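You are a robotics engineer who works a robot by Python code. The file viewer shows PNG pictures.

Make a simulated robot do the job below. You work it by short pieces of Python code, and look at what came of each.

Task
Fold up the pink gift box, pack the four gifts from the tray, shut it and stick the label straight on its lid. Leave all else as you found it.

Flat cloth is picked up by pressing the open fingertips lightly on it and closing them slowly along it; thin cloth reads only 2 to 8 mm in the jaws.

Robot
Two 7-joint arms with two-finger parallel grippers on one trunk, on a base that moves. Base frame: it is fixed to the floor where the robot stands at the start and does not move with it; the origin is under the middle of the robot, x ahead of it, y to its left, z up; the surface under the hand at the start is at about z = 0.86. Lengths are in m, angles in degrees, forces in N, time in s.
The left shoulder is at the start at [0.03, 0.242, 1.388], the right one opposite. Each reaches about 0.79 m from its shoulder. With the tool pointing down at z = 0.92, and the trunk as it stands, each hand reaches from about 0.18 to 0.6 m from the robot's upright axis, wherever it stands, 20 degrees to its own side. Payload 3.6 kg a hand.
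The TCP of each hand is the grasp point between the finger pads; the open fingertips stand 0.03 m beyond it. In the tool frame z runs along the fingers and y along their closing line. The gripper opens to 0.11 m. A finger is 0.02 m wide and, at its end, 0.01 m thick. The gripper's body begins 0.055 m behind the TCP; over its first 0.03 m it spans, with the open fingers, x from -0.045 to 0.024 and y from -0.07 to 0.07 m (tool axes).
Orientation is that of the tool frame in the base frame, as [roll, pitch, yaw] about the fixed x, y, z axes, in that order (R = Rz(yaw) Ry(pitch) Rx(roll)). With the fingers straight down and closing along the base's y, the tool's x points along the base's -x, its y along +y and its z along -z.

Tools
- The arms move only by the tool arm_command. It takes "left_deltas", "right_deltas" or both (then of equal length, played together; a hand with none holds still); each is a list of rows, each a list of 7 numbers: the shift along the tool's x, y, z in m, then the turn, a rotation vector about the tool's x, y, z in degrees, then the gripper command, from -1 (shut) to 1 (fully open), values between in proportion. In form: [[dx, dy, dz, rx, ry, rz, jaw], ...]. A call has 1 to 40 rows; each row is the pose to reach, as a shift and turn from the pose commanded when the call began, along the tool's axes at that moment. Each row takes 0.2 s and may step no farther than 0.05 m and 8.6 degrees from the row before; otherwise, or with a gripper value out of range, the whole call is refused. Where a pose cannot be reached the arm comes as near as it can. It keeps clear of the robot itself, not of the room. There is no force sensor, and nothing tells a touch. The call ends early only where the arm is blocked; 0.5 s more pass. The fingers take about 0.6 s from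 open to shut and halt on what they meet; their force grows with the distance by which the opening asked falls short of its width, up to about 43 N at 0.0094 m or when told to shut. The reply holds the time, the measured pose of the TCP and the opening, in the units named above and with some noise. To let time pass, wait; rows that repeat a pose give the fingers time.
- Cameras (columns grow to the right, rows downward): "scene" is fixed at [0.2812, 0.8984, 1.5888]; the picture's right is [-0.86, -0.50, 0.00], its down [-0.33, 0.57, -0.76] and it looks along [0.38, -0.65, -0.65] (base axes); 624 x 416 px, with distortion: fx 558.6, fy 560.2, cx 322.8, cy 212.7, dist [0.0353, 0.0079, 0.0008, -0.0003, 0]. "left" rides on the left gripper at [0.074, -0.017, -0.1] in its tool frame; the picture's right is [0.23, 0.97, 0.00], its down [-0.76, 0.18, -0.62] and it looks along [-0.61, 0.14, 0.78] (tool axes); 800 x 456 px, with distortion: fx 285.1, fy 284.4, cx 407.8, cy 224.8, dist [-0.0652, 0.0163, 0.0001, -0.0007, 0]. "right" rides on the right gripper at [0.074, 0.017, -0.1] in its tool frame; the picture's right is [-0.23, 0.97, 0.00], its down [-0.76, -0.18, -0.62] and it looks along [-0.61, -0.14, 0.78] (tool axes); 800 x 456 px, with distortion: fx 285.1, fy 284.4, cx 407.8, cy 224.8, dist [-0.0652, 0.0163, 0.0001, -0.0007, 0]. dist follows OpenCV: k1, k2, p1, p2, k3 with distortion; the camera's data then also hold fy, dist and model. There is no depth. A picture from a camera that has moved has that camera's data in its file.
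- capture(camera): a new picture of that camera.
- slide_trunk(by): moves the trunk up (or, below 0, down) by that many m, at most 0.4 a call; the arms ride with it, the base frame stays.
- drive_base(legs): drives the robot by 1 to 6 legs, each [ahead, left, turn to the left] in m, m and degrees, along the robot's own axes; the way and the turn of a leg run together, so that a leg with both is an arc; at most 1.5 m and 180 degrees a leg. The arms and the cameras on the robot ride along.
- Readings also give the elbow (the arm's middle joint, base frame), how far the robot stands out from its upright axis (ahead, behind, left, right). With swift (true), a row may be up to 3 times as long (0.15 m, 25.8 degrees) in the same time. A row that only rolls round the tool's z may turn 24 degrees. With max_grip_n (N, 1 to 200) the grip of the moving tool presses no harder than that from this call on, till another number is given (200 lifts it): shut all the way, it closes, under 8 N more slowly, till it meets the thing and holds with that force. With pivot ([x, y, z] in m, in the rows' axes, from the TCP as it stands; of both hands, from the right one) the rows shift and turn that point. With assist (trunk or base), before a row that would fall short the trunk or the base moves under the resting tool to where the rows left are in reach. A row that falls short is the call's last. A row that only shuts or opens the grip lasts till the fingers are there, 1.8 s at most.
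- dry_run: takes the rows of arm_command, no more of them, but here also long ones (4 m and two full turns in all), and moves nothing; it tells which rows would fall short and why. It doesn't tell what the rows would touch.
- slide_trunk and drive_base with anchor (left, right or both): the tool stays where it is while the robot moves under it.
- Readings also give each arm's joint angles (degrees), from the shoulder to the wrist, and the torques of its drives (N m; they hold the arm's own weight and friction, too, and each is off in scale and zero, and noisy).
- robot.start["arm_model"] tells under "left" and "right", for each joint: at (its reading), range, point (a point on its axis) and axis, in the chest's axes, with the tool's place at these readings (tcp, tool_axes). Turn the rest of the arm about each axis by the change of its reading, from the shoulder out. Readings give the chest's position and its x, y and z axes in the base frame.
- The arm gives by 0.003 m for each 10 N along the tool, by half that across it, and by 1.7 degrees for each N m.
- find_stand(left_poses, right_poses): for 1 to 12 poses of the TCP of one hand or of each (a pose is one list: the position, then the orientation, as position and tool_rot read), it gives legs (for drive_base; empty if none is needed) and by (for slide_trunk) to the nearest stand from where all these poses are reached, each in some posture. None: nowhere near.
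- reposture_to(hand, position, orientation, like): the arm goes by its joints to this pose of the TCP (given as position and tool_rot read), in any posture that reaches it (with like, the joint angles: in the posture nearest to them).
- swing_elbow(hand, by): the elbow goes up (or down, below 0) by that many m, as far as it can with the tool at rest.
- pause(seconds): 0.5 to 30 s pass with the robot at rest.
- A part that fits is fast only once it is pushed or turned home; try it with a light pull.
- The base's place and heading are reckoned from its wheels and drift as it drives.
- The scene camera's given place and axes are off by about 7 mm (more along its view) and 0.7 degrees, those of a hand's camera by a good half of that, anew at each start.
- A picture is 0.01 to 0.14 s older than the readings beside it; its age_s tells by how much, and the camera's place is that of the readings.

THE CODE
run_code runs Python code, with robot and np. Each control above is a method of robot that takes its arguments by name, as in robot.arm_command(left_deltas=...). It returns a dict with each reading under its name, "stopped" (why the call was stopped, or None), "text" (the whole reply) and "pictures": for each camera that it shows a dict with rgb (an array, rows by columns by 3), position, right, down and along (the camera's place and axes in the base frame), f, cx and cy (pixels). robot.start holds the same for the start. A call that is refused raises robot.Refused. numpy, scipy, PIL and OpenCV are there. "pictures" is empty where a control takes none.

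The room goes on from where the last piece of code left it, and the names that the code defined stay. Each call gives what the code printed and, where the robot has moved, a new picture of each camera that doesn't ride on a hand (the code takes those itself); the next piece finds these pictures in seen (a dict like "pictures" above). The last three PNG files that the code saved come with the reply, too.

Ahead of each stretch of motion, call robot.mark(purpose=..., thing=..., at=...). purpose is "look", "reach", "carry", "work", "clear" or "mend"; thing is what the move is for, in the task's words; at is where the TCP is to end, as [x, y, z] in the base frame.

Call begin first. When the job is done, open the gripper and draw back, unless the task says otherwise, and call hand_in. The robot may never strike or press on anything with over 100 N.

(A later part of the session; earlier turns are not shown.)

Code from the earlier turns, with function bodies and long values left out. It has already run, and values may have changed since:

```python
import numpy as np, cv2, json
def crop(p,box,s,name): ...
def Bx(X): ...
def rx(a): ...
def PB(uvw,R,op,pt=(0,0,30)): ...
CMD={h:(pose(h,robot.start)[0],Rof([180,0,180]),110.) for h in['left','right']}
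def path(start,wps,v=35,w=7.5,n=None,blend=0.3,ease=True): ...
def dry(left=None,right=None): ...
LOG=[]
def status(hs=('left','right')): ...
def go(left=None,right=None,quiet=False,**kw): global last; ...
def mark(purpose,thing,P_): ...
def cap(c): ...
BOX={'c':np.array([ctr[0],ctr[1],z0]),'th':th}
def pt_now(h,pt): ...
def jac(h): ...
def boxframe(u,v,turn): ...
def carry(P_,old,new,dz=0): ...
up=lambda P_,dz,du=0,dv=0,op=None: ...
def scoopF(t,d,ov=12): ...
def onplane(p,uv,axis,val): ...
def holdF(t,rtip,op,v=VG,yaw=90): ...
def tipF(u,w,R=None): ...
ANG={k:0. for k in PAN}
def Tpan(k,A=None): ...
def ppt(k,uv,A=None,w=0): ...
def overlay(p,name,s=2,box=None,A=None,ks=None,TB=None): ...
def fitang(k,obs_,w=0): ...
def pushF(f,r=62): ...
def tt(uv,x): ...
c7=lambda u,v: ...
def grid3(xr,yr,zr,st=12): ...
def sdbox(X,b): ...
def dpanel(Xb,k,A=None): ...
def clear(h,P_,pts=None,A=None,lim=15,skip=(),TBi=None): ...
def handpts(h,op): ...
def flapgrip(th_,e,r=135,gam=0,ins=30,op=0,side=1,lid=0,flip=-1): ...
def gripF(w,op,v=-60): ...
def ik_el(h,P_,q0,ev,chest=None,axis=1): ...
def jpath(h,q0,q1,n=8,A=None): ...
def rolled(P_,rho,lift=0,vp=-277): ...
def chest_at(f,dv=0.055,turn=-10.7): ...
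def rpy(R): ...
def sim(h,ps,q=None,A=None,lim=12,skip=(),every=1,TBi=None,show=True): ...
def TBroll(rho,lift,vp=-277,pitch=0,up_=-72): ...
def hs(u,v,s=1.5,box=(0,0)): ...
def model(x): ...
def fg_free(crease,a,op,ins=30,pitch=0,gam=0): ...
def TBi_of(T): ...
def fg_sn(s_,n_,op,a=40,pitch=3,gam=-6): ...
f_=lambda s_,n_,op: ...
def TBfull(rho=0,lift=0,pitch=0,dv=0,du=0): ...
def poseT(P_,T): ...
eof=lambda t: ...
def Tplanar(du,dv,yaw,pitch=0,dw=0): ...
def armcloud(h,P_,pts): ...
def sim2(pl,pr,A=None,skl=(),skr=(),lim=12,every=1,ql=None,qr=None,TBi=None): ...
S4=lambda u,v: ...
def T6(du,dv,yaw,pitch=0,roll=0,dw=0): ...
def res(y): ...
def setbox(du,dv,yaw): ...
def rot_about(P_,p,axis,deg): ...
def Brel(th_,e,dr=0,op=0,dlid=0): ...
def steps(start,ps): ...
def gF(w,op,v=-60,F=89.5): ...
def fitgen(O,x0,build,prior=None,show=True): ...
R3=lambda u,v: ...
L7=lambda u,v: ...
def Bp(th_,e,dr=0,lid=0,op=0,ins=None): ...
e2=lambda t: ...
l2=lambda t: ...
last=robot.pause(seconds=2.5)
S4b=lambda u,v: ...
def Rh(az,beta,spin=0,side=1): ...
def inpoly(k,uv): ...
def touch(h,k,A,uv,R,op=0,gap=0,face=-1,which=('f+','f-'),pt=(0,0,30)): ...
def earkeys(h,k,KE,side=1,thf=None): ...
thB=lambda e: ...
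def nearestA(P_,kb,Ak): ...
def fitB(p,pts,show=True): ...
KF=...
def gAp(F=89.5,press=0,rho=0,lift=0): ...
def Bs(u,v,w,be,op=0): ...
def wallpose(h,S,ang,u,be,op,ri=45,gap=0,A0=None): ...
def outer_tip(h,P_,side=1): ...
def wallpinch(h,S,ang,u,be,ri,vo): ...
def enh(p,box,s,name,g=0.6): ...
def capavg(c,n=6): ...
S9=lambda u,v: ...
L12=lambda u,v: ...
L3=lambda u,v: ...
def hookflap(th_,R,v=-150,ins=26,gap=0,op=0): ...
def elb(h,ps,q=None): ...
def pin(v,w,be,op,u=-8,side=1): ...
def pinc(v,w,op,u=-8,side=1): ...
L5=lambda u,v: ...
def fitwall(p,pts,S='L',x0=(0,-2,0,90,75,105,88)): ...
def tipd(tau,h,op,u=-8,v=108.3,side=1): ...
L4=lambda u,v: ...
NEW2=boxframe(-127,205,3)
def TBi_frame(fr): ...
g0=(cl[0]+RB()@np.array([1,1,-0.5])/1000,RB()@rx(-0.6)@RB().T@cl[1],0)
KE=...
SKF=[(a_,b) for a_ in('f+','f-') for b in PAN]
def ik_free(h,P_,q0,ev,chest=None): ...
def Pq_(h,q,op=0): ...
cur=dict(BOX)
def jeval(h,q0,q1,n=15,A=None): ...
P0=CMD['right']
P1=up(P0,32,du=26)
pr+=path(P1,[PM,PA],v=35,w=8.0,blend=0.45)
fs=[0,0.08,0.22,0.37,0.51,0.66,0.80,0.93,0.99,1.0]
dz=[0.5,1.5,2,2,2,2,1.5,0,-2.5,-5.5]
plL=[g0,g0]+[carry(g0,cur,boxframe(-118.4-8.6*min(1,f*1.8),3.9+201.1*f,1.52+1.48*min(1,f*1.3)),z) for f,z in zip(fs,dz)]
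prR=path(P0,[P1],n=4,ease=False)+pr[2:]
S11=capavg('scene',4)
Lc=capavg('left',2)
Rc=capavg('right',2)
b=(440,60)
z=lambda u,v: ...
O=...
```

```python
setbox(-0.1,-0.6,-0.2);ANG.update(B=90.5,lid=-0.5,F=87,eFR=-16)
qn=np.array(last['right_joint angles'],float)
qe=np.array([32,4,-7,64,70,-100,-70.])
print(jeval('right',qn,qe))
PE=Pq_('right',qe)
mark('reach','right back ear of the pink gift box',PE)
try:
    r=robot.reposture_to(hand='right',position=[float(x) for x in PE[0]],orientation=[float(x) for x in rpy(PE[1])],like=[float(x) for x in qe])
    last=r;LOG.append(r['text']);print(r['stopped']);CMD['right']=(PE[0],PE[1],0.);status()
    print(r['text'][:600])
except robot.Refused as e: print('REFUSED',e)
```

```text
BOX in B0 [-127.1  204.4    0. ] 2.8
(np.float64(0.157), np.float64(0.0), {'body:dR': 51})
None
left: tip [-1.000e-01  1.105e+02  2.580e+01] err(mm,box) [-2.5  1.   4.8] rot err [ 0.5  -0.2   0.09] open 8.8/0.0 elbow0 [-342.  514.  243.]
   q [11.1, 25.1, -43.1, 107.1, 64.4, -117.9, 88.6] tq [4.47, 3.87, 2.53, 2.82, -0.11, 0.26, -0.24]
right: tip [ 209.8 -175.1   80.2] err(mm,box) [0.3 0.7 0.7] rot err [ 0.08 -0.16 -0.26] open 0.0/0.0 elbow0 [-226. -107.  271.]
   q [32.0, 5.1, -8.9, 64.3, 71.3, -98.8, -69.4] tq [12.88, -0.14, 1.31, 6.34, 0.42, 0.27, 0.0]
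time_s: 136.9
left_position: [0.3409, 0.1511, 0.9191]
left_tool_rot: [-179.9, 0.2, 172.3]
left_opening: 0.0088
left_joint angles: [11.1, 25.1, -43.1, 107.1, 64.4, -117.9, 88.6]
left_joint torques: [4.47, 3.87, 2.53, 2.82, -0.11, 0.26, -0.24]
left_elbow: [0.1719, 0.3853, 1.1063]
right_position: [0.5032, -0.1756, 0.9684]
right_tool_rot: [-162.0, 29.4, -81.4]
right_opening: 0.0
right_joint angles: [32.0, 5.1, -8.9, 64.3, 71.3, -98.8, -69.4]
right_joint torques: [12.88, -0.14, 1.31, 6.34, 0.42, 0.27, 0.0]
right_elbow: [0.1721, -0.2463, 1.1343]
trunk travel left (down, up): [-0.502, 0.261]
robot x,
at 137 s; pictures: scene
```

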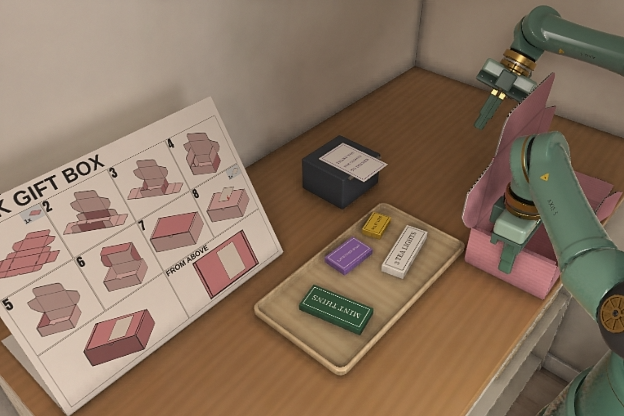

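```python
Rc=capavg('right',2);overlay(Rc,'r.png',1.5)
kb,Ak=earkeys('right','eBR',KE,-1)
p1=path(CMD['right'],[up(kb[0],14,du=16,dv=-4),kb[0]],v=30,w=7.5,blend=0.45)
p2=path(kb[0],kb[1:],v=13,w=7.8,blend=0.45,ease=False)
print(len(p1),len(p2),steps(CMD['right'],p1+p2).max(0))
AA=[Ak[0]]*len(p1)+[nearestA(p,kb,Ak) for p in p2]
sim2(None,p1+p2,AA,SKF,[('f+','eBR'),('f-','eBR')],20,1)
print(dry(None,p1+p2))
```

```text
contact (e,h,rho) [(-20, 17, 53), (-5, 16, 54), (10, 16, 55), (25, 16, 56), (45, 28, 41), (70, 27, 42), (95, 26, 43), (120, 26, 46), (148, 26, 51), (168, 26, 54)]
6 16 [26.00057031  7.6362219 ]
 0 |L [  2 109  21] e0 dq2 m38j4 el514 {'body:lid': 19, 'body:dL': 19} |R [ 199 -173   74] e0 dq3 m28j2 el-104 {} hh241
 1 |L [  2 109  21] e0 dq0 m38j4 el514 {'body:lid': 19, 'body:dL': 19} |R [ 179 -167   63] e0 dq5 m27j2 el-100 {} hh237
 2 |L [  2 109  21] e0 dq0 m38j4 el514 {'body:lid': 19, 'body:dL': 19} |R [ 160 -161   53] e0 dq6 m26j2 el-96 {} hh225
 3 |L [  2 109  21] e0 dq0 m38j4 el514 {'body:lid': 19, 'body:dL': 19} |R [ 140 -156   42] e0 dq7 m25j2 el-90 {} hh215
 4 |L [  2 109  21] e0 dq0 m38j4 el514 {'body:lid': 19, 'body:dL': 19} |R [ 117 -149   29] e0 dq7 m24j2 el-85 {'body:dR': 11} hh206
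 5 |L [  2 109  21] e0 dq0 m38j4 el514 {'body:lid': 19, 'body:dL': 19} |R [ 109 -147   21] e0 dq2 m24j2 el-85 {'f+:table': 17, 'f-:table': 15, 'body:dR': 12} hh204
 6 |L [  2 109  21] e0 dq0 m38j4 el514 {'body:lid': 19, 'body:dL': 19} |R [  99 -152   21] e0 dq11 m26j2 el-94 {'f+:table': 16, 'f-:table': 14, 'body:dR': 13} hh206
 7 |L [  2 109  21] e0 dq0 m38j4 el514 {'body:lid': 19, 'body:dL': 19} |R [  89 -156   20] e0 dq9 m27j2 el-101 {'f+:table': 16, 'f+:oR': 17, 'f-:table': 14, 'body:dR': 16} hh207
 8 |L [  2 109  21] e0 dq0 m38j4 el514 {'body:lid': 19, 'body:dL': 19} |R [  79 -158   20] e0 dq9 m28j2 el-106 {'f+:table': 16, 'f+:oR': 15, 'f-:table': 14, 'f-:oR': 15, 'body:dR': 19} hh207
 9 |L [  2 109  21] e0 dq0 m38j4 el514 {'body:lid': 19, 'body:dL': 19} |R [  71 -159   20] e0 dq8 m28j2 el-105 {'f+:table': 16, 'f+:oR': 14, 'f-:table': 14, 'f-:oR': 13} hh206
10 |L [  2 109  21] e0 dq0 m38j4 el514 {'body:lid': 19, 'body:dL': 19} |R [  62 -158   20] e0 dq7 m27j2 el-101 {'f+:table': 16, 'f+:oR': 14, 'f-:table': 14, 'f-:oR': 12} hh201
11 |L [  2 109  21] e0 dq0 m38j4 el514 {'body:lid': 19, 'body:dL': 19} |R [  54 -155   20] e0 dq6 m25j2 el-92 {'f+:table': 16, 'f+:oR': 14, 'f-:table': 14, 'f-:oR': 12} hh189
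12 |L [  2 109  21] e0 dq0 m38j4 el514 {'body:lid': 19, 'body:dL': 19} |R [  46 -151   20] e0 dq7 m23j2 el-80 {'f+:table': 16, 'f+:oR': 14, 'f-:table': 14, 'f-:oR': 12} hh175
13 |L [  2 109  21] e0 dq0 m38j4 el514 {'body:lid': 19, 'body:dL': 19} |R [  38 -145   20] e0 dq7 m20j2 el-64 {'f+:table': 16, 'f+:oR': 14, 'f-:table': 14, 'f-:oR': 12} hh160
14 |L [  2 109  21] e0 dq0 m38j4 el514 {'body:lid': 19, 'body:dL': 19} |R [  32 -138   20] e0 dq7 m16j2 el-46 {'f+:table': 17, 'f+:oR': 15, 'f-:table': 14, 'f-:oR': 12} hh146
15 |L [  2 109  21] e0 dq0 m38j4 el514 {'body:lid': 19, 'body:dL': 19} |R [  28 -129   20] e0 dq7 m13j2 el-26 {'f+:table': 17, 'f+:oR': 15, 'f-:table': 15, 'f-:oR': 13} hh132
16 |L [  2 109  21] e0 dq0 m38j4 el514 {'body:lid': 19, 'body:dL': 19} |R [  25 -120   20] e0 dq8 m9j2 el-7 {'f+:table': 18, 'f+:base': 18, 'f+:oR': 16, 'f-:table': 15, 'f-:base': 19, 'f-:oR': 13} hh118
17 |L [  2 109  21] e0 dq0 m38j4 el514 {'body:lid': 19, 'body:dL': 19} |R [  24 -108   20] e0 dq8 m7j2 el7 {'f+:table': 18, 'f+:base': 16, 'f+:oR': 16, 'f-:table': 15, 'f-:base': 15, 'f-:oR': 13} hh104
18 |L [  2 109  21] e0 dq0 m38j4 el514 {'body:lid': 19, 'body:dL': 19} |R [ 26 -97  20] e0 dq7 m5j2 el15 {'f+:table': 18, 'f+:base': 16, 'f-:table': 16, 'f-:base': 14, 'f-:oR': 15, 'body:dR': 19, 'cam:eFR': 19} hh93
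19 |L [  2 109  21] e0 dq0 m38j4 el514 {'body:lid': 19, 'body:dL': 19} |R [ 31 -85  20] e0 dq5 m5j2 el19 {'f+:table': 18, 'f+:base': 16, 'f-:table': 16, 'f-:base': 14, 'body:dR': 16, 'cam:eFR': 19} hh82
20 |L [  2 109  21] e0 dq0 m38j4 el514 {'body:lid': 19, 'body:dL': 19} |R [ 39 -75  20] e0 dq4 m4j2 el23 {'f+:table': 18, 'f+:base': 16, 'f-:table': 16, 'f-:base': 14, 'body:lid': 16, 'body:dR': 11, 'cam:F': 15, 'cam:eFR': 17} hh73
21 |L [  2 109  21] e0 dq0 m38j4 el514 {'body:lid': 19, 'body:dL': 19} |R [ 50 -67  20] e0 dq3 m4j2 el25 {'f+:table': 18, 'f+:base': 16, 'f+:B': 13, 'f-:table': 16, 'f-:base': 14, 'f-:B': 12, 'body:lid': 8, 'body:dR': 5, 'cam:F': 12, 'cam:eFR': 18} hh62
every row is in reach
at 137 s; pictures: scene, r.png
```

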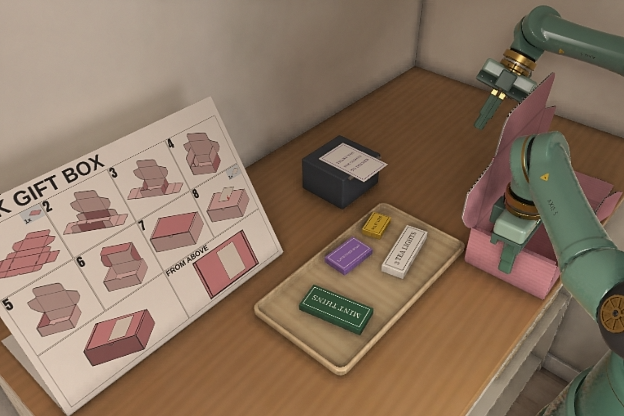

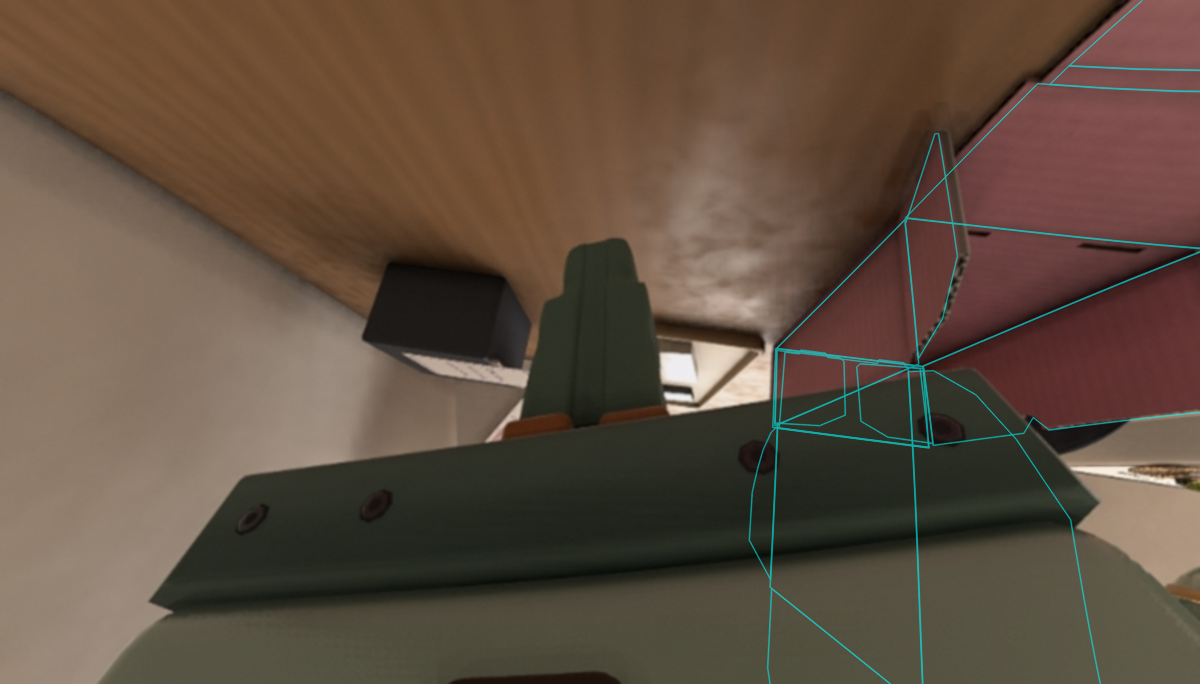

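```python
A_=dict(ANG,eBR=72)
Pm1,_=touch('right','eBR',dict(ANG,eBR=118),(72+21,-(110.8+47)),Rh(42,26,42,-1),0,0)
Pm2,_=touch('right','eBR',A_,(72+22,-(110.8+50)),Rh(30,25,50,-1),0,4)
Pm3=PB([5,-160,25],Rh(22,24,55,-1),0)
p3=path(p2[-1],[Pm1,Pm2,Pm3],v=20,w=7.5,blend=0.45)
print(len(p3),steps(p2[-1],p3).max(0))
sim2(None,p3,dict(ANG,eBR=168),SKF,[('f+','eBR'),('f-','eBR')],12,1,qr=[2,4,-35,99,31,-84,57])
mark('reach','right back ear of the pink gift box',p1[-1])
go(None,p1,quiet=True)
mark('work','right back ear of the pink gift box',p2[-1])
go(None,p2+[p2[-1]]*2)
Rc=cap('right');overlay(Rc,'r.png',1.5,A=dict(ANG,eBR=168))
Lc=cap('left');overlay(Lc,'l.png',1.5,A=dict(ANG,eBR=168))
```

```text
7 [18.56843713  2.87546866]
 0 |L [  2 109  21] e0 dq2 m38j4 el514 {} |R [ 44 -75  20] e0 dq2 m29j2 el-101 {'body:dR': 9} hh72
 1 |L [  2 109  21] e0 dq0 m38j4 el514 {} |R [ 33 -90  20] e0 dq4 m33j2 el-119 {} hh89
 2 |L [  2 109  21] e0 dq0 m38j4 el514 {} |R [  26 -107   21] e0 dq5 m36j2 el-138 {} hh107
 3 |L [  2 109  21] e0 dq0 m38j4 el514 {} |R [  27 -125   21] e0 dq6 m39j2 el-154 {} hh126
 4 |L [  2 109  21] e0 dq0 m38j4 el514 {} |R [  25 -143   22] e0 dq6 m39j4 el-169 {} hh144
 5 |L [  2 109  21] e0 dq0 m38j4 el514 {} |R [  11 -156   24] e0 dq4 m38j4 el-184 {} hh157
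 6 |L [  2 109  21] e0 dq0 m38j4 el514 {} |R [   5 -160   25] e0 dq1 m37j4 el-189 {} hh161
right: tip [ 48.9 -67.9  20.4] err(mm,box) [-0.8 -0.4  0.5] rot err [-0.02 -0.09 -0.12] open 0.0/0.0 elbow0 [-403.  -60.  213.]
   q [-2.1, -2.1, -27.7, 99.0, 27.0, -84.7, 48.5] tq [4.51, -3.64, -0.42, 6.53, 0.08, 0.43, -0.02]
at 143 s; pictures: scene, r.png, l.png
```

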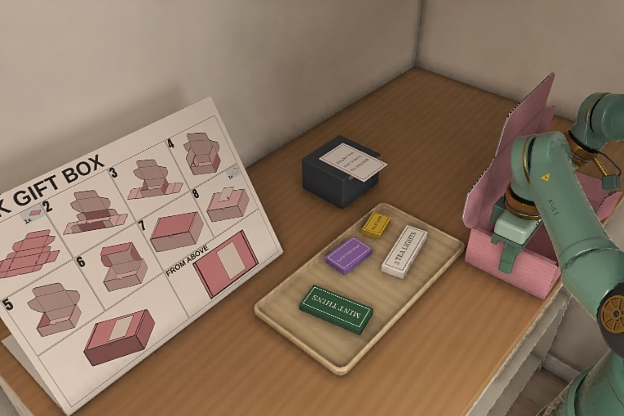

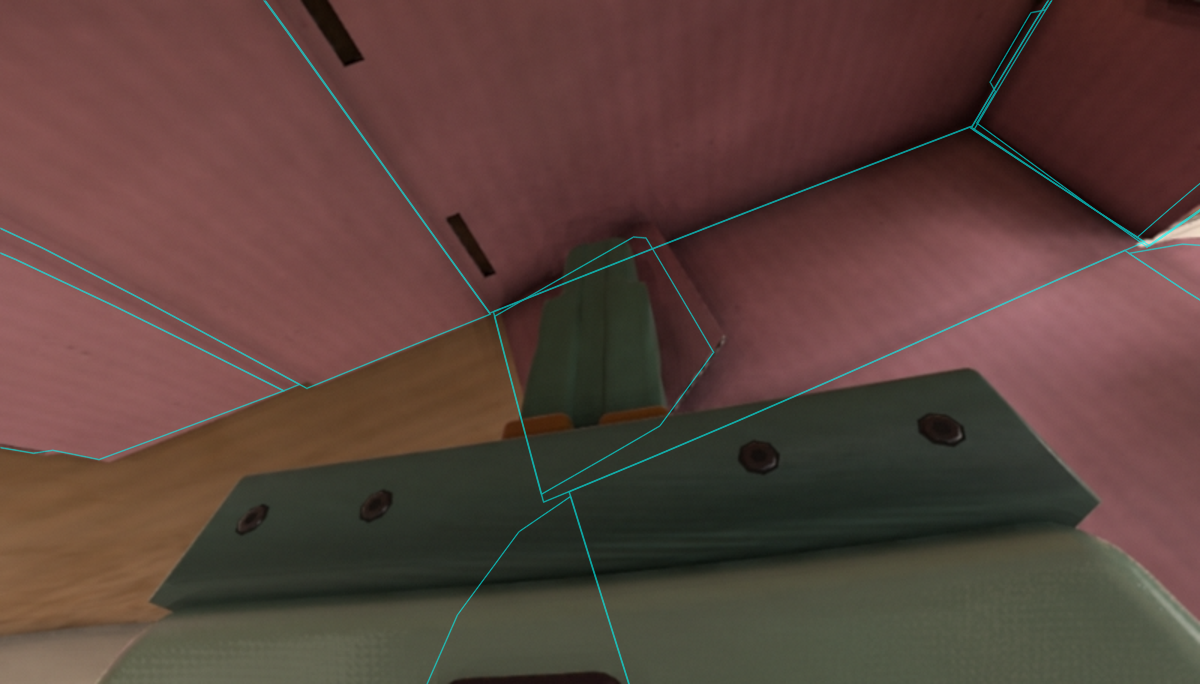

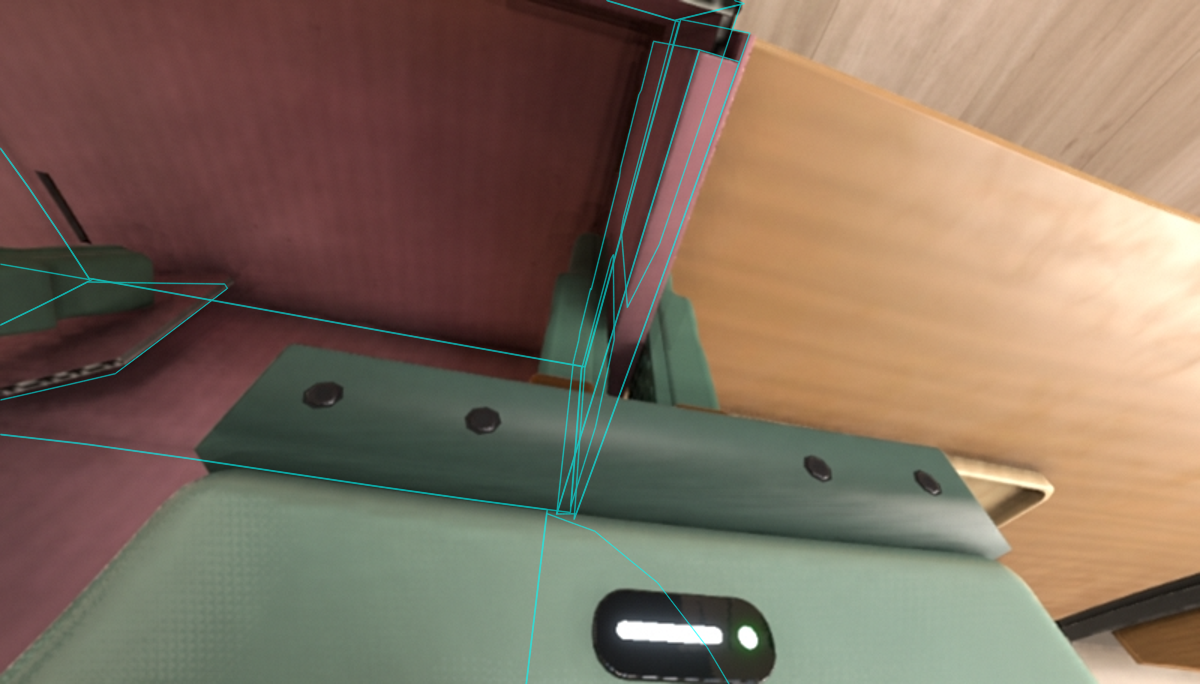

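```python
KF2=KF+[(168,0,20,90,46,30,0)]
KF2[0]=(-16,5,16,68,45,34,9)
ANG['eBR']=85
kf,Af=earkeys('right','eFR',KF2,-1)
print([Bx(p[0]+p[1]@[0,0,.03]).round(0).tolist() for p in kf])
Pw1=PB([-45,-200,32],Rh(12,20,62,-1),0);Pw2=PB([-100,-207,34],Rh(5,16,68,-1),0)
p4=path(p3[-1],[Pw1,Pw2,up(kf[0],0,du=-3,dv=-16),kf[0]],v=25,w=7.5,blend=0.35)
p5=path(kf[0],kf[1:],v=14,w=7.5,blend=0.45,ease=False)
AA=[ANG]*(len(p3)+len(p4))+[nearestA(p,kf,Af) for p in p5]
sim2(None,p3+p4+p5,AA,SKF,[('f+','eBR'),('f-','eBR')],12,1)
mark('clear','right back ear of the pink gift box',p3[-1])
go(None,p3)
Rc=cap('right');overlay(Rc,'r.png',1.5)
Lc=cap('left');overlay(Lc,'l.png',1.5)
```

```text
contact (e,h,rho) [(-16, 57, 58), (0, 57, 64), (30, 36, 40), (60, 35, 48), (90, 34, 55), (120, 34, 42), (152, 34, 50), (168, 34, 53)]
[[-115.0, -146.0, 32.0], [-90.0, -157.0, 33.0], [-63.0, -158.0, 33.0], [-42.0, -147.0, 34.0], [-28.0, -123.0, 33.0], [-26.0, -101.0, 32.0], [-39.0, -77.0, 32.0], [-51.0, -69.0, 31.0]]
 0 |L [  2 109  21] e0 dq2 m38j4 el514 {} |R [ 44 -75  20] e0 dq3 m23j2 el-67 {'body:dR': 9} hh72
 1 |L [  2 109  21] e0 dq0 m38j4 el514 {} |R [ 33 -90  20] e0 dq5 m26j2 el-84 {} hh89
 2 |L [  2 109  21] e0 dq0 m38j4 el514 {} |R [  26 -107   21] e0 dq6 m28j2 el-100 {} hh107
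 3 |L [  2 109  21] e0 dq0 m38j4 el514 {} |R [  27 -125   21] e0 dq6 m31j2 el-115 {} hh126
 4 |L [  2 109  21] e0 dq0 m38j4 el514 {} |R [  25 -143   22] e0 dq6 m33j2 el-129 {} hh144
 5 |L [  2 109  21] e0 dq0 m38j4 el514 {} |R [  11 -156   24] e0 dq4 m36j2 el-141 {} hh157
 6 |L [  2 109  21] e0 dq0 m38j4 el514 {} |R [   5 -160   25] e0 dq2 m37j2 el-146 {} hh161
 7 |L [  2 109  21] e0 dq0 m38j4 el514 {} |R [  -5 -168   26] e0 dq2 m35j4 el-153 {} hh167
 8 |L [  2 109  21] e0 dq0 m38j4 el514 {} |R [ -22 -182   29] e0 dq3 m32j4 el-166 {} hh179
 9 |L [  2 109  21] e0 dq0 m38j4 el514 {} |R [ -41 -195   31] e0 dq3 m29j4 el-178 {} hh190
10 |L [  2 109  21] e0 dq0 m38j4 el514 {} |R [ -62 -202   33] e0 dq3 m26j4 el-186 {} hh195
11 |L [  2 109  21] e0 dq0 m38j4 el514 {} |R [ -85 -205   33] e0 dq3 m23j4 el-190 {} hh199
12 |L [  2 109  21] e0 dq0 m38j4 el514 {} |R [-104 -196   33] e0 dq3 m21j4 el-187 {'f+:eFR': 11} hh193
13 |L [  2 109  21] e0 dq0 m38j4 el514 {} |R [-112 -176   32] e0 dq3 m20j4 el-174 {'f+:eFR': 9, 'f-:eFR': 8} hh177
14 |L [  2 109  21] e0 dq0 m38j4 el514 {} |R [-116 -155   32] e0 dq3 m21j4 el-160 {'f-:eFR': 8} hh160
15 |L [  2 109  21] e0 dq0 m38j4 el514 {} |R [-115 -146   32] e0 dq1 m21j4 el-153 {'f-:eFR': 8} hh151
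16 |L [  2 109  21] e0 dq0 m38j4 el514 {} |R [-102 -151   32] e0 dq2 m23j4 el-152 {'f-:eFR': 12} hh151
17 |L [  2 109  21] e0 dq0 m38j4 el514 {} |R [ -89 -156   33] e0 dq2 m24j4 el-150 {'f+:eFR': 2, 'f-:eFR': 0} hh150
18 |L [  2 109  21] e0 dq0 m38j4 el514 {} |R [ -75 -157   33] e0 dq2 m26j4 el-145 {'f+:eFR': 10} hh149
19 |L [  2 109  21] e0 dq0 m38j4 el514 {} |R [ -61 -156   33] e0 dq2 m28j4 el-138 {'f+:eFR': 0, 'f-:eFR': 1} hh147
20 |L [  2 109  21] e0 dq0 m38j4 el514 {} |R [ -49 -151   34] e0 dq2 m30j4 el-129 {'f+:eFR': 6} hh143
21 |L [  2 109  21] e0 dq0 m38j4 el514 {} |R [ -39 -141   34] e0 dq2 m32j2 el-118 {'f+:eFR': 0, 'f-:eFR': 1} hh136
22 |L [  2 109  21] e0 dq0 m38j4 el514 {} |R [ -32 -129   33] e0 dq2 m30j2 el-108 {'f+:eFR': 6} hh126
23 |L [  2 109  21] e0 dq0 m38j4 el514 {} |R [ -27 -116   33] e0 dq2 m28j2 el-97 {'f+:eFR': 0, 'f-:eFR': 3} hh115
24 |L [  2 109  21] e0 dq0 m38j4 el514 {} |R [ -28 -102   33] e0 dq2 m26j2 el-87 {'f+:eFR': 0, 'f-:eFR': 9} hh104
25 |L [  2 109  21] e0 dq0 m38j4 el514 {} |R [-33 -89  32] e0 dq2 m25j2 el-80 {'f+:eFR': 11} hh92
26 |L [  2 109  21] e0 dq0 m38j4 el514 {} |R [-40 -77  32] e0 dq2 m24j2 el-76 {'f+:eFR': 0, 'f-:eFR': 3} hh81
27 |L [  2 109  21] e0 dq0 m38j4 el514 {} |R [-51 -69  31] e0 dq2 m24j2 el-73 {'f+:eFR': 0, 'f-:eFR': 2} hh72
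right: tip [   4.1 -159.8   25.5] err(mm,box) [-0.9  0.1  0.5] rot err [0.14 0.12 0.02] open 0.0/0.0 elbow0 [-413. -149.  218.]
   q [-4.1, 13.7, -19.6, 107.6, 58.5, -97.5, 36.5] tq [4.86, 0.71, 1.61, 5.92, 0.33, 0.26, -0.05]
at 145 s; pictures: scene, r.png, l.png
```

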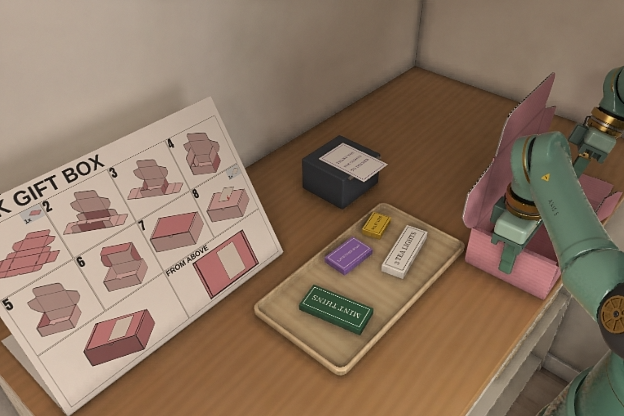

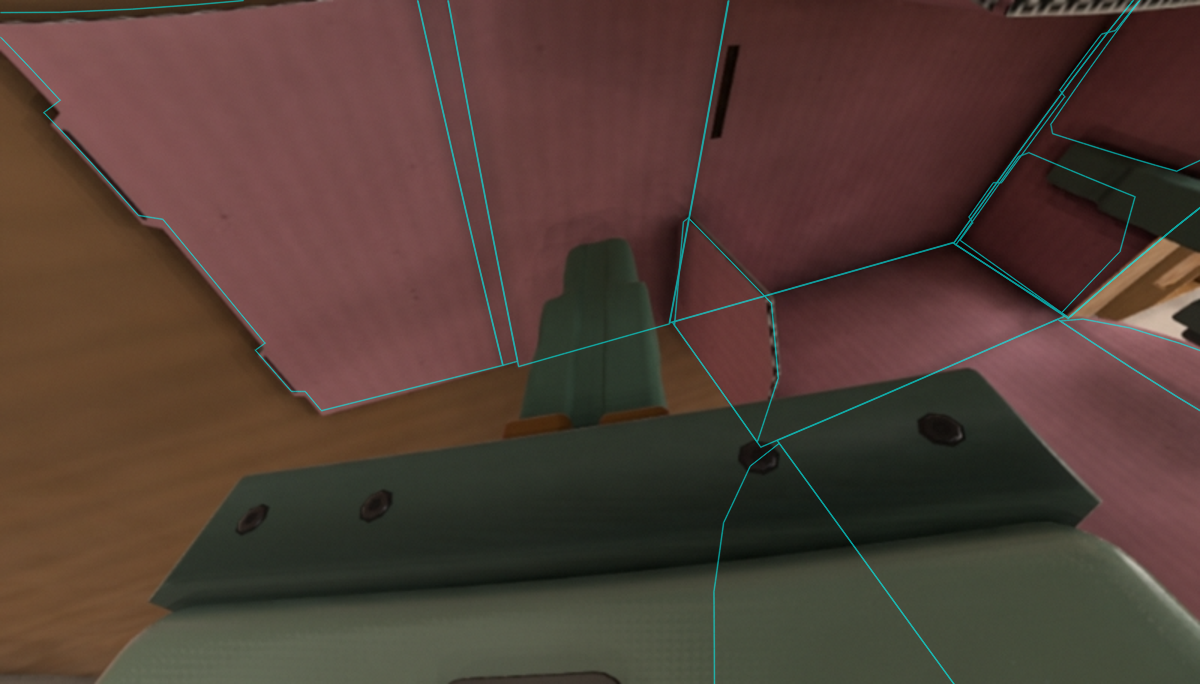

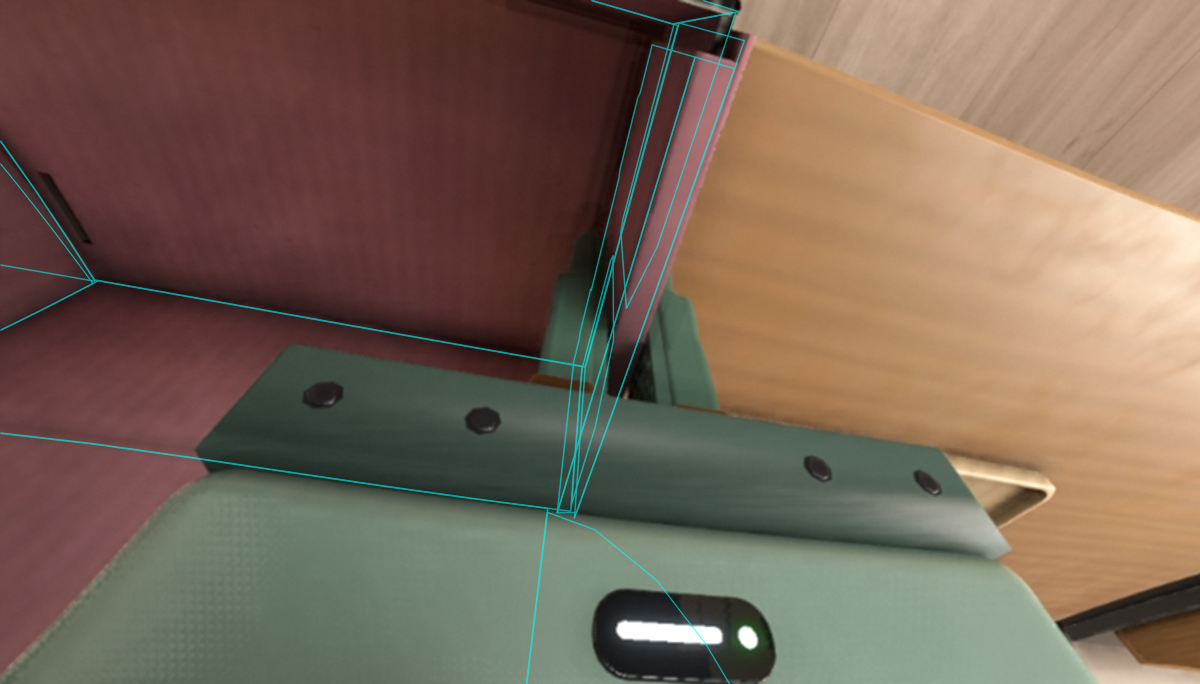

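```python
KF2[-1]=(171,0,20,90,46,30,0)
kf,Af=earkeys('right','eFR',KF2,-1)
p5=path(kf[0],kf[1:],v=14,w=7.5,blend=0.45,ease=False)
print(steps(CMD['right'],p4+p5).max(0),dry(None,p4+p5))
mark('reach','right front ear of the pink gift box',p4[-1])
go(None,p4)
Rc0=cap('right');overlay(Rc0,'r0.png',1.5)
mark('work','right front ear of the pink gift box',p5[-1])
go(None,p5+[p5[-1]]*2)
Rc=cap('right');overlay(Rc,'r.png',1.5,A=dict(ANG,eFR=168))
Lc=cap('left');overlay(Lc,'l.png',1.5,A=dict(ANG,eFR=168))
```

```text
contact (e,h,rho) [(-16, 57, 58), (0, 57, 64), (30, 36, 40), (60, 35, 48), (90, 34, 55), (120, 34, 42), (152, 34, 50), (171, 34, 54)]
[21.89112242  2.28897299] every row is in reach
right: tip [-114.1 -145.2   31.9] err(mm,box) [0.4 0.7 0. ] rot err [ 0.1   0.06 -0.03] open 0.0/0.0 elbow0 [-484. -155.  231.]
   q [-17.5, 15.9, -27.0, 122.8, 53.1, -108.8, 47.7] tq [1.13, 0.21, 0.44, 6.26, 0.32, 0.14, -0.06]
right: tip [-53.3 -68.8  30.9] err(mm,box) [ 0.2 -1.4 -0.1] rot err [ 0.    0.2  -0.11] open 0.0/0.0 elbow0 [-427.  -74.  212.]
   q [-6.3, 1.5, -28.1, 108.5, 52.5, -112.6, 63.9] tq [2.58, -2.59, -0.03, 5.62, 0.39, 0.15, -0.08]
at 151 s; pictures: scene, r0.png, r.png, l.png
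```

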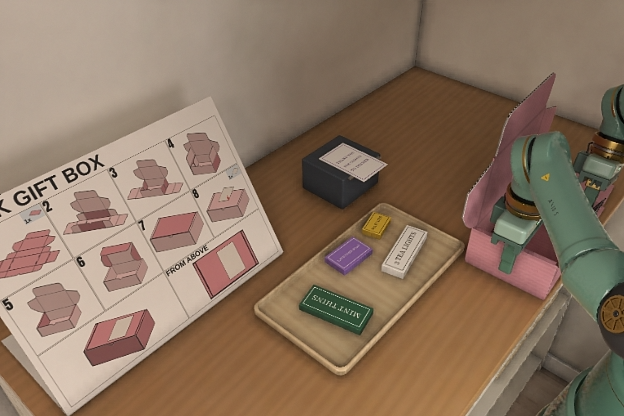

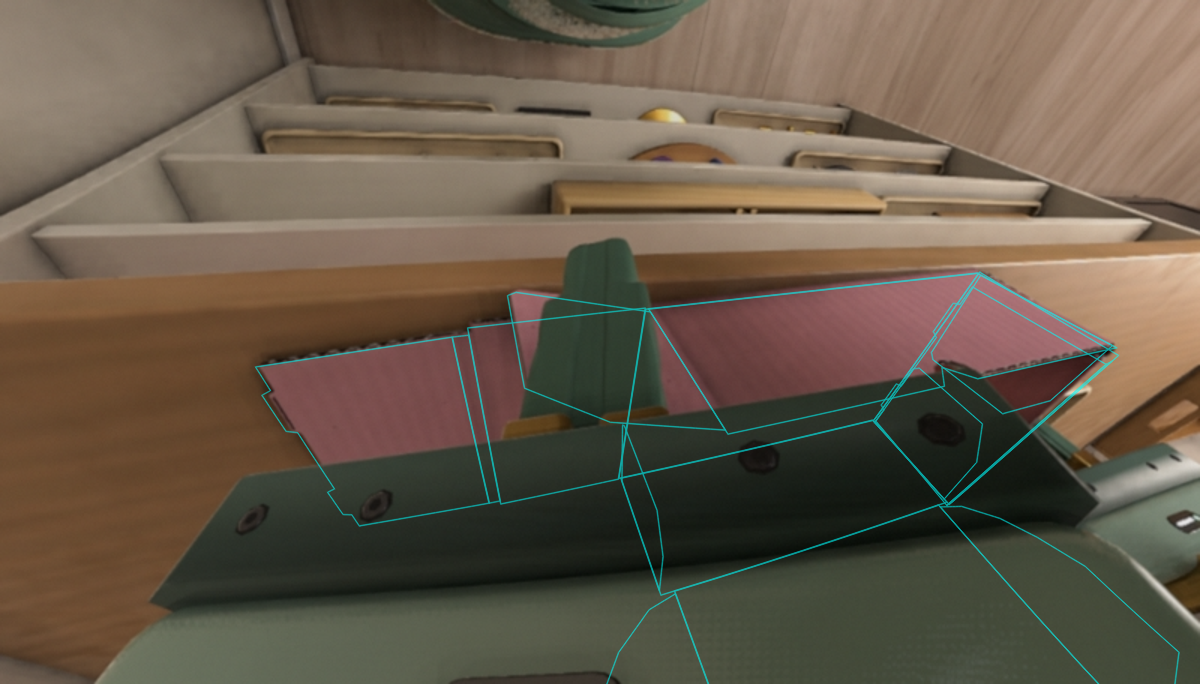

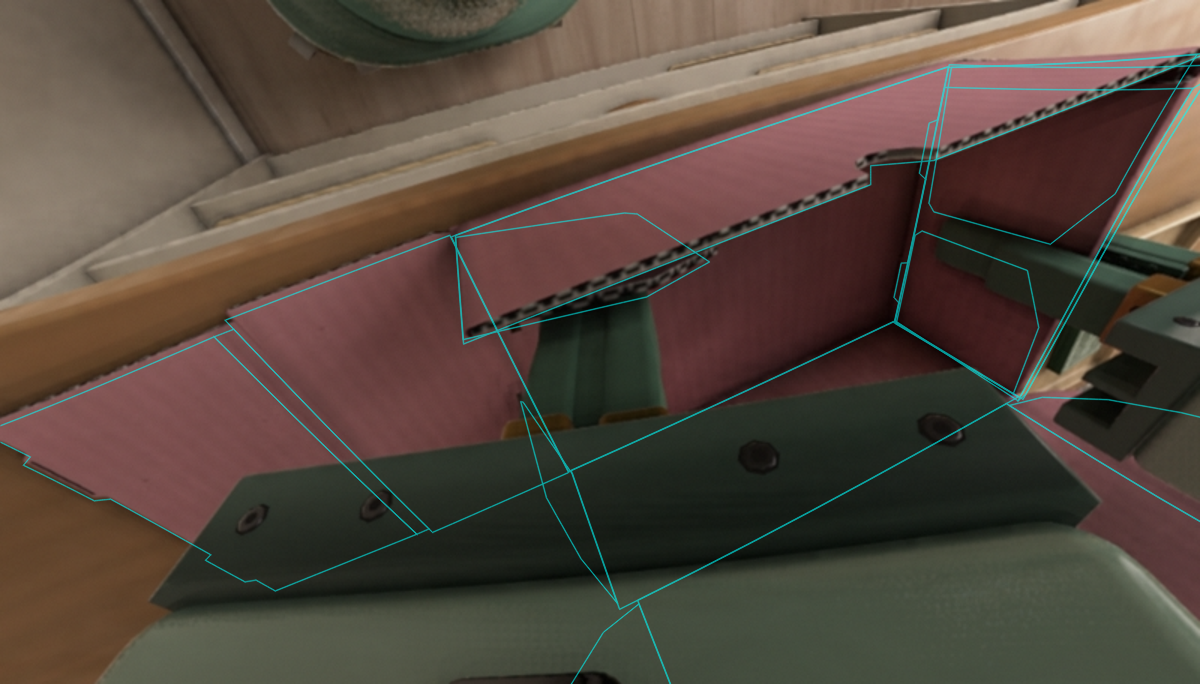

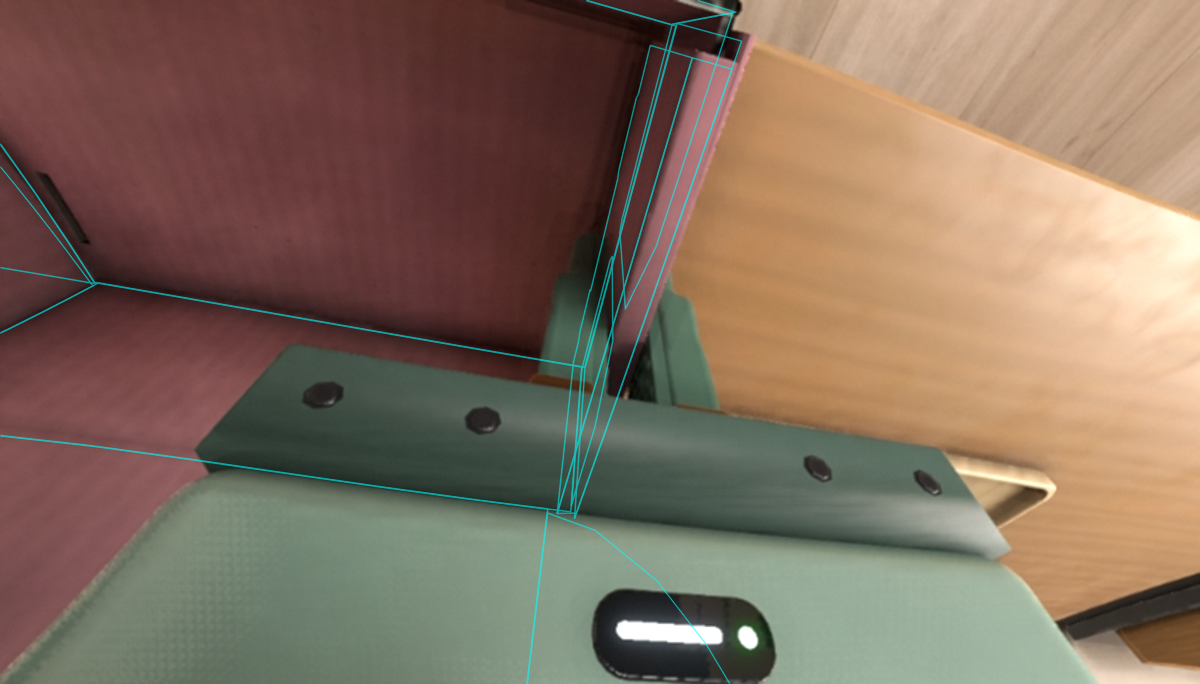

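```python
import linecache
ks=[k for k in linecache.cache if k.startswith('code')]
ks.sort(key=lambda k:int(k[4:]))
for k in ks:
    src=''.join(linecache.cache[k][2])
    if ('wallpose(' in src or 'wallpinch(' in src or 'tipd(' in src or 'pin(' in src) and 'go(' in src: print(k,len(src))
```

```text
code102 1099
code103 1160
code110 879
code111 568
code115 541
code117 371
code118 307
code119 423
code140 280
at 151 s; pictures: none, as the robot has not moved
```

```python
ANG['eFR']=86
GL=CMD['left']   # pressing pose
GL0=up(GL,5.0)
def gB(rho=0,press=0,lift=0): return up(rot_about(GL0,[0,114.5,-2],[1,0,0],-rho),lift-press)
def TBr(rho,lift=0): return lambda X:(X-[0,114.5,-2])@rx(-rho).T+[0,114.5,-2+lift]
def As_(u,v,w,be,op=0): return PB([u,v,w],Rh(0,be,90,-1),op)
uA=-30
Pm2,_=touch('right','eFR',dict(ANG,eFR=70),(-(72+30),-(110.8+46)),Rh(0,20,90,-1),0,4)
pr=path(CMD['right'],[kf[5],Pm2,As_(uA,-200,36,21),As_(uA,-275,42,22),As_(uA,-300,30,23),As_(uA,-296,16,25)],v=30,w=6,blend=0.35)
n=len(pr);print(n)
rh=np.interp(np.arange(n),[0,n-5,n-4,n-3,n-2,n-1],[0,0,0.6,3.5,8,11]);pp=np.interp(np.arange(n),[0,3,n-5],[5,5,0])
pl=[gB(rh[i],pp[i],min(0.5,rh[i])) for i in range(n)]
ql,qr=sim2(pl,pr,ANG,skl=SKF,skr=[('f+','eFR'),('f-','eFR')],lim=30,TBi=[TBi_of(TBr(r_)) for r_ in rh])
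print(steps(CMD['left'],pl).max(0),steps(CMD['right'],pr).max(0),dry(pl,pr))
KW=[((22,7,6),-30,42,0,42),((34,8,7),-30,40,0,42),((48,7,6),-30,37,6,43),((62,7,6),-28,33,18,44),((76,7,6),-26,29,32,45),((89,7,6),-24,25,46,45)]
kw=[];Aw=[]
for ang,u,be,op,ri in KW:
    P_,A,c=wallpose('right','R',ang,u,be,op,ri,A0=dict(ANG,eFR=90,eBR=90));kw.append(P_);Aw.append(A);print(ang,'contact r',c,'tip',Bx(P_[0]+P_[1]@[0,0,.03]).round(0))
pr1=path(pr[-1],[As_(uA,-243,14,42)],n=4)
p2=path(pr1[-1],[kw[0]],n=4,ease=False)
p3=path(kw[0],kw[1:],v=19,blend=0.3,ease=False)
pr2=pr1+p2+p3
rr=[11]*4+[8.6,5,1.6,0]+[0]*len(p3)
pl2=[gB(r_,0 if r_>0 else 5,min(0.5,r_)) for r_ in rr]
AA=[ANG]*4+[dict(ANG,oR=o,bR=o/3,iR=o/3) for o in(4,10,17,22)]+[nearestA(P_,kw,Aw) for P_ in p3]
sim2(pl2,pr2,AA,skl=SKF,lim=30,TBi=[TBi_of(TBr(r_)) for r_ in rr],ql=ql,qr=qr)
```

```text
oR': 29} hh107
 2 |L [  2 109  21] e0 dq0 m38j4 el513 {'f+:table': 23, 'f-:table': 23, 'body:lid': 19, 'body:oL': 27, 'body:bL': 24, 'body:iL': 26, 'body:dL': 19, 'wrist:lid': 27, 'wrist:tuck': 29, 'wrist:dL': 26, 'fore:lid': 24, 'fore:tuck': 20, 'fore:dL': 27} |R [ -34 -133   32] e0 dq4 m30j2 el-111 {'f-:oR': 29} hh136
 3 |L [  2 109  21] e0 dq0 m38j4 el513 {'f+:table': 23, 'f-:table': 23, 'body:lid': 19, 'body:oL': 27, 'body:bL': 24, 'body:iL': 26, 'body:dL': 19, 'wrist:lid': 27, 'wrist:tuck': 29, 'wrist:dL': 26, 'fore:lid': 24, 'fore:tuck': 20, 'fore:dL': 27} |R [ -35 -161   33] e0 dq4 m33j2 el-129 {'f-:oR': 30} hh165
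 4 |L [  2 109  24] e0 dq1 m38j4 el514 {'f+:table': 25, 'f-:table': 26, 'body:lid': 19, 'body:oL': 29, 'body:bL': 27, 'body:iL': 29, 'body:dL': 19, 'wrist:lid': 27, 'wrist:tuck': 29, 'wrist:dL': 26, 'fore:lid': 25, 'fore:tuck': 20, 'fore:dL': 28} |R [ -31 -189   35] e0 dq4 m33j4 el-147 {} hh195
 5 |L [  2 109  26] e0 dq1 m37j4 el514 {'f+:table': 28, 'f-:table': 28, 'body:lid': 19, 'body:bL': 29, 'body:dL': 19, 'wrist:lid': 27, 'wrist:tuck': 29, 'wrist:dL': 26, 'fore:lid': 26, 'fore:tuck': 20, 'fore:dL': 29} |R [ -30 -218   37] e0 dq4 m33j4 el-164 {} hh224
 6 |L [  2 110  27] e0 dq1 m37j4 el516 {'f+:table': 28, 'f-:table': 29, 'body:lid': 19, 'body:bL': 30, 'body:dL': 19, 'wrist:lid': 27, 'wrist:tuck': 29, 'wrist:dL': 26, 'fore:lid': 26, 'fore:tuck': 20, 'fore:dL': 29} |R [ -30 -246   40] e0 dq4 m34j4 el-181 {} hh255
 7 |L [  2 111  27] e0 dq4 m36j4 el524 {'f+:table': 28, 'f-:table': 29, 'body:lid': 19, 'body:bL': 30, 'body:dL': 19, 'wrist:lid': 27, 'wrist:tuck': 29, 'wrist:dL': 26, 'fore:lid': 26, 'fore:tuck': 20, 'fore:dL': 29} |R [ -30 -275   40] e0 dq4 m35j4 el-196 {'f+:iR': 16, 'f-:iR': 15, 'upper:wall': 20} hh291
 8 |L [  2 113  27] e0 dq6 m36j4 el535 {'f+:table': 27, 'f-:table': 29, 'body:lid': 19, 'body:bL': 30, 'body:dL': 19, 'wrist:lid': 27, 'wrist:tuck': 29, 'wrist:dL': 26, 'fore:lid': 26, 'fore:tuck': 20, 'fore:dL': 29} |R [ -30 -299   27] e0 dq7 m40j4 el-202 {'f+:table': 29, 'f+:iR': 23, 'f-:table': 25, 'fore:wall': 26, 'upper:wall': 14} hh325
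 9 |L [  2 115  27] e0 dq4 m36j4 el542 {'f+:table': 27, 'f-:table': 29, 'body:lid': 19, 'body:bL': 30, 'body:dL': 19, 'wrist:lid': 27, 'wrist:tuck': 29, 'wrist:dL': 26, 'fore:lid': 26, 'fore:tuck': 20, 'fore:dL': 29} |R [ -30 -296   16] e0 dq3 m43j4 el-197 {'f+:table': 18, 'f-:table': 14, 'upper:wall': 19} hh332
[4.57063688 4.5       ] [28.84174015  1.55962372] every row is in reach
(22, 7, 6) contact r 79 tip [ -30. -241.   38.]
(34, 8, 7) contact r 75 tip [ -30. -223.   70.]
(48, 7, 6) contact r 71 tip [ -30. -203.   94.]
(62, 7, 6) contact r 46 tip [ -28. -182.  109.]
(76, 7, 6) contact r 47 tip [ -26. -158.  118.]
(89, 7, 6) contact r 48 tip [ -24. -135.  119.]
 0 |L [  2 115  27] e0 dq0 m36j4 el542 {'f+:table': 27, 'f-:table': 29, 'body:lid': 19, 'body:bL': 30, 'body:dL': 19, 'wrist:lid': 27, 'wrist:tuck': 29, 'wrist:dL': 26, 'fore:lid': 26, 'fore:tuck': 20, 'fore:dL': 29} |R [ -30 -286   15] e0 dq2 m44j2 el-193 {'f+:table': 17, 'f+:iR': 27, 'f-:table': 13, 'upper:wall': 23} hh328
 1 |L [  2 115  27] e0 dq0 m36j4 el542 {'f+:table': 27, 'f-:table': 29, 'body:lid': 19, 'body:bL': 30, 'body:dL': 19, 'wrist:lid': 27, 'wrist:tuck': 29, 'wrist:dL': 26, 'fore:lid': 26, 'fore:tuck': 20, 'fore:dL': 29} |R [ -30 -268   15] e0 dq4 m42j2 el-187 {'f+:table': 17, 'f+:iR': 17, 'f-:table': 11, 'upper:wall': 29} hh321
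 2 |L [  2 115  27] e0 dq0 m36j4 el542 {'f+:table': 27, 'f-:table': 29, 'body:lid': 19, 'body:bL': 30, 'body:dL': 19, 'wrist:lid': 27, 'wrist:tuck': 29, 'wrist:dL': 26, 'fore:lid': 26, 'fore:tuck': 20, 'fore:dL': 29} |R [ -30 -250   14] e0 dq4 m41j2 el-180 {'f+:table': 16, 'f+:iR': 8, 'f-:table': 10, 'f-:iR': 22, 'body:iR': 26} hh314
 3 |L [  2 115  27] e0 dq0 m36j4 el542 {'f+:table': 27, 'f-:table': 29, 'body:lid': 19, 'body:bL': 30, 'body:dL': 19, 'wrist:lid': 27, 'wrist:tuck': 29, 'wrist:dL': 26, 'fore:lid': 26, 'fore:tuck': 20, 'fore:dL': 29} |R [ -30 -243   14] e0 dq2 m40j2 el-176 {'f+:table': 16, 'f+:iR': 6, 'f-:table': 9, 'f-:iR': 19, 'body:iR': 22} hh311
 4 |L [  2 113  27] e0 dq3 m36j4 el537 {'f+:table': 27, 'f-:table': 29, 'body:lid': 19, 'body:bL': 30, 'body:dL': 19, 'wrist:lid': 27, 'wrist:tuck': 29, 'wrist:dL': 26, 'fore:lid': 26, 'fore:tuck': 20, 'fore:dL': 29} |R [ -30 -243   20] e0 dq1 m41j2 el-179 {'f+:table': 22, 'f+:iR': 2, 'f-:table': 15, 'f-:iR': 14, 'body:iR': 27} hh306
 5 |L [  2 112  27] e0 dq5 m36j4 el529 {'f+:table': 28, 'f-:table': 29, 'body:lid': 19, 'body:bL': 30, 'body:dL': 19, 'wrist:lid': 27, 'wrist:tuck': 29, 'wrist:dL': 26, 'fore:lid': 26, 'fore:tuck': 20, 'fore:dL': 29} |R [ -30 -242   26] e0 dq1 m41j2 el-181 {'f+:table': 28, 'f+:iR': 0, 'f-:table': 21, 'f-:iR': 10} hh298
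 6 |L [  2 110  27] e0 dq4 m37j4 el520 {'f+:table': 28, 'f-:table': 29, 'body:lid': 19, 'body:bL': 30, 'body:dL': 19, 'wrist:lid': 27, 'wrist:tuck': 29, 'wrist:dL': 26, 'fore:lid': 26, 'fore:tuck': 20, 'fore:dL': 29} |R [ -30 -242   32] e0 dq1 m42j2 el-183 {'f+:iR': 0, 'f-:table': 27, 'f-:iR': 11} hh288
 7 |L [  2 109  21] e0 dq1 m38j4 el514 {'f+:table': 23, 'f-:table': 23, 'body:lid': 19, 'body:oL': 27, 'body:bL': 24, 'body:iL': 26, 'body:dL': 19, 'wrist:lid': 27, 'wrist:tuck': 29, 'wrist:dL': 26, 'fore:lid': 24, 'fore:tuck': 20, 'fore:dL': 27} |R [ -30 -241   38] e0 dq1 m42j2 el-186 {'f+:iR': 2, 'f-:iR': 16} hh281
 8 |L [  2 109  21] e0 dq0 m38j4 el514 {'f+:table': 23, 'f-:table': 23, 'body:lid': 19, 'body:oL': 27, 'body:bL': 24, 'body:iL': 26, 'body:dL': 19, 'wrist:lid': 27, 'wrist:tuck': 29, 'wrist:dL': 26, 'fore:lid': 24, 'fore:tuck': 20, 'fore:dL': 27} |R [ -30 -232   54] e0 dq5 m41j4 el-189 {'f+:iR': 18, 'upper:wall': 27} hh269
 9 |L [  2 109  21] e0 dq0 m38j4 el514 {'f+:table': 23, 'f-:table': 23, 'body:lid': 19, 'body:oL': 27, 'body:bL': 24, 'body:iL': 26, 'body:dL': 19, 'wrist:lid': 27, 'wrist:tuck': 29, 'wrist:dL': 26, 'fore:lid': 24, 'fore:tuck': 20, 'fore:dL': 27} |R [ -30 -223   69] e0 dq5 m37j4 el-192 {'f+:iR': 0, 'f-:iR': 14, 'upper:wall': 24} hh257
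10 |L [  2 109  21] e0 dq0 m38j4 el514 {'f+:table': 23, 'f-:table': 23, 'body:lid': 19, 'body:oL': 27, 'body:bL': 24, 'body:iL': 26, 'body:dL': 19, 'wrist:lid': 27, 'wrist:tuck': 29, 'wrist:dL': 26, 'fore:lid': 24, 'fore:tuck': 20, 'fore:dL': 27} |R [ -30 -212   83] e0 dq5 m33j4 el-193 {'f+:iR': 14, 'f-:iR': 27, 'upper:wall': 23} hh243
11 |L [  2 109  21] e0 dq0 m38j4 el514 {'f+:table': 23, 'f-:table': 23, 'body:lid': 19, 'body:oL': 27, 'body:bL': 24, 'body:iL': 26, 'body:dL': 19, 'wrist:lid': 27, 'wrist:tuck': 29, 'wrist:dL': 26, 'fore:lid': 24, 'fore:tuck': 20, 'fore:dL': 27} |R [ -30 -199   96] e0 dq6 m29j4 el-194 {'f+:iR': 0, 'f-:iR': 13, 'upper:wall': 22} hh228
12 |L [  2 109  21] e0 dq0 m38j4 el514 {'f+:table': 23, 'f-:table': 23, 'body:lid': 19, 'body:oL': 27, 'body:bL': 24, 'body:iL': 26, 'body:dL': 19, 'wrist:lid': 27, 'wrist:tuck': 29, 'wrist:dL': 26, 'fore:lid': 24, 'fore:tuck': 20, 'fore:dL': 27} |R [ -28 -185  107] e0 dq6 m26j4 el-192 {'f+:iR': 5, 'f-:iR': 30, 'upper:wall': 24} hh210
13 |L [  2 109  21] e0 dq0 m38j4 el514 {'f+:table': 23, 'f-:table': 23, 'body:lid': 19, 'body:oL': 27, 'body:bL': 24, 'body:iL': 26, 'body:dL': 19, 'wrist:lid': 27, 'wrist:tuck': 29, 'wrist:dL': 26, 'fore:lid': 24, 'fore:tuck': 20, 'fore:dL': 27} |R [ -27 -169  114] e0 dq6 m24j4 el-187 {'f+:iR': 15, 'upper:wall': 29} hh190
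14 |L [  2 109  21] e0 dq0 m38j4 el514 {'f+:table': 23, 'f-:table': 23, 'body:lid': 19, 'body:oL': 27, 'body:bL': 24, 'body:iL': 26, 'body:dL': 19, 'wrist:lid': 27, 'wrist:tuck': 29, 'wrist:dL': 26, 'fore:lid': 24, 'fore:tuck': 20, 'fore:dL': 27} |R [ -26 -152  118] e0 dq6 m23j4 el-179 {'f+:iR': 0} hh168
15 |L [  2 109  21] e0 dq0 m38j4 el514 {'f+:table': 23, 'f-:table': 23, 'body:lid': 19, 'body:oL': 27, 'body:bL': 24, 'body:iL': 26, 'body:dL': 19, 'wrist:lid': 27, 'wrist:tuck': 29, 'wrist:dL': 26, 'fore:lid': 24, 'fore:tuck': 20, 'fore:dL': 27} |R [ -24 -135  119] e0 dq6 m23j4 el-167 {'f+:iR': 0} hh146
at 151 s; pictures: scene
```

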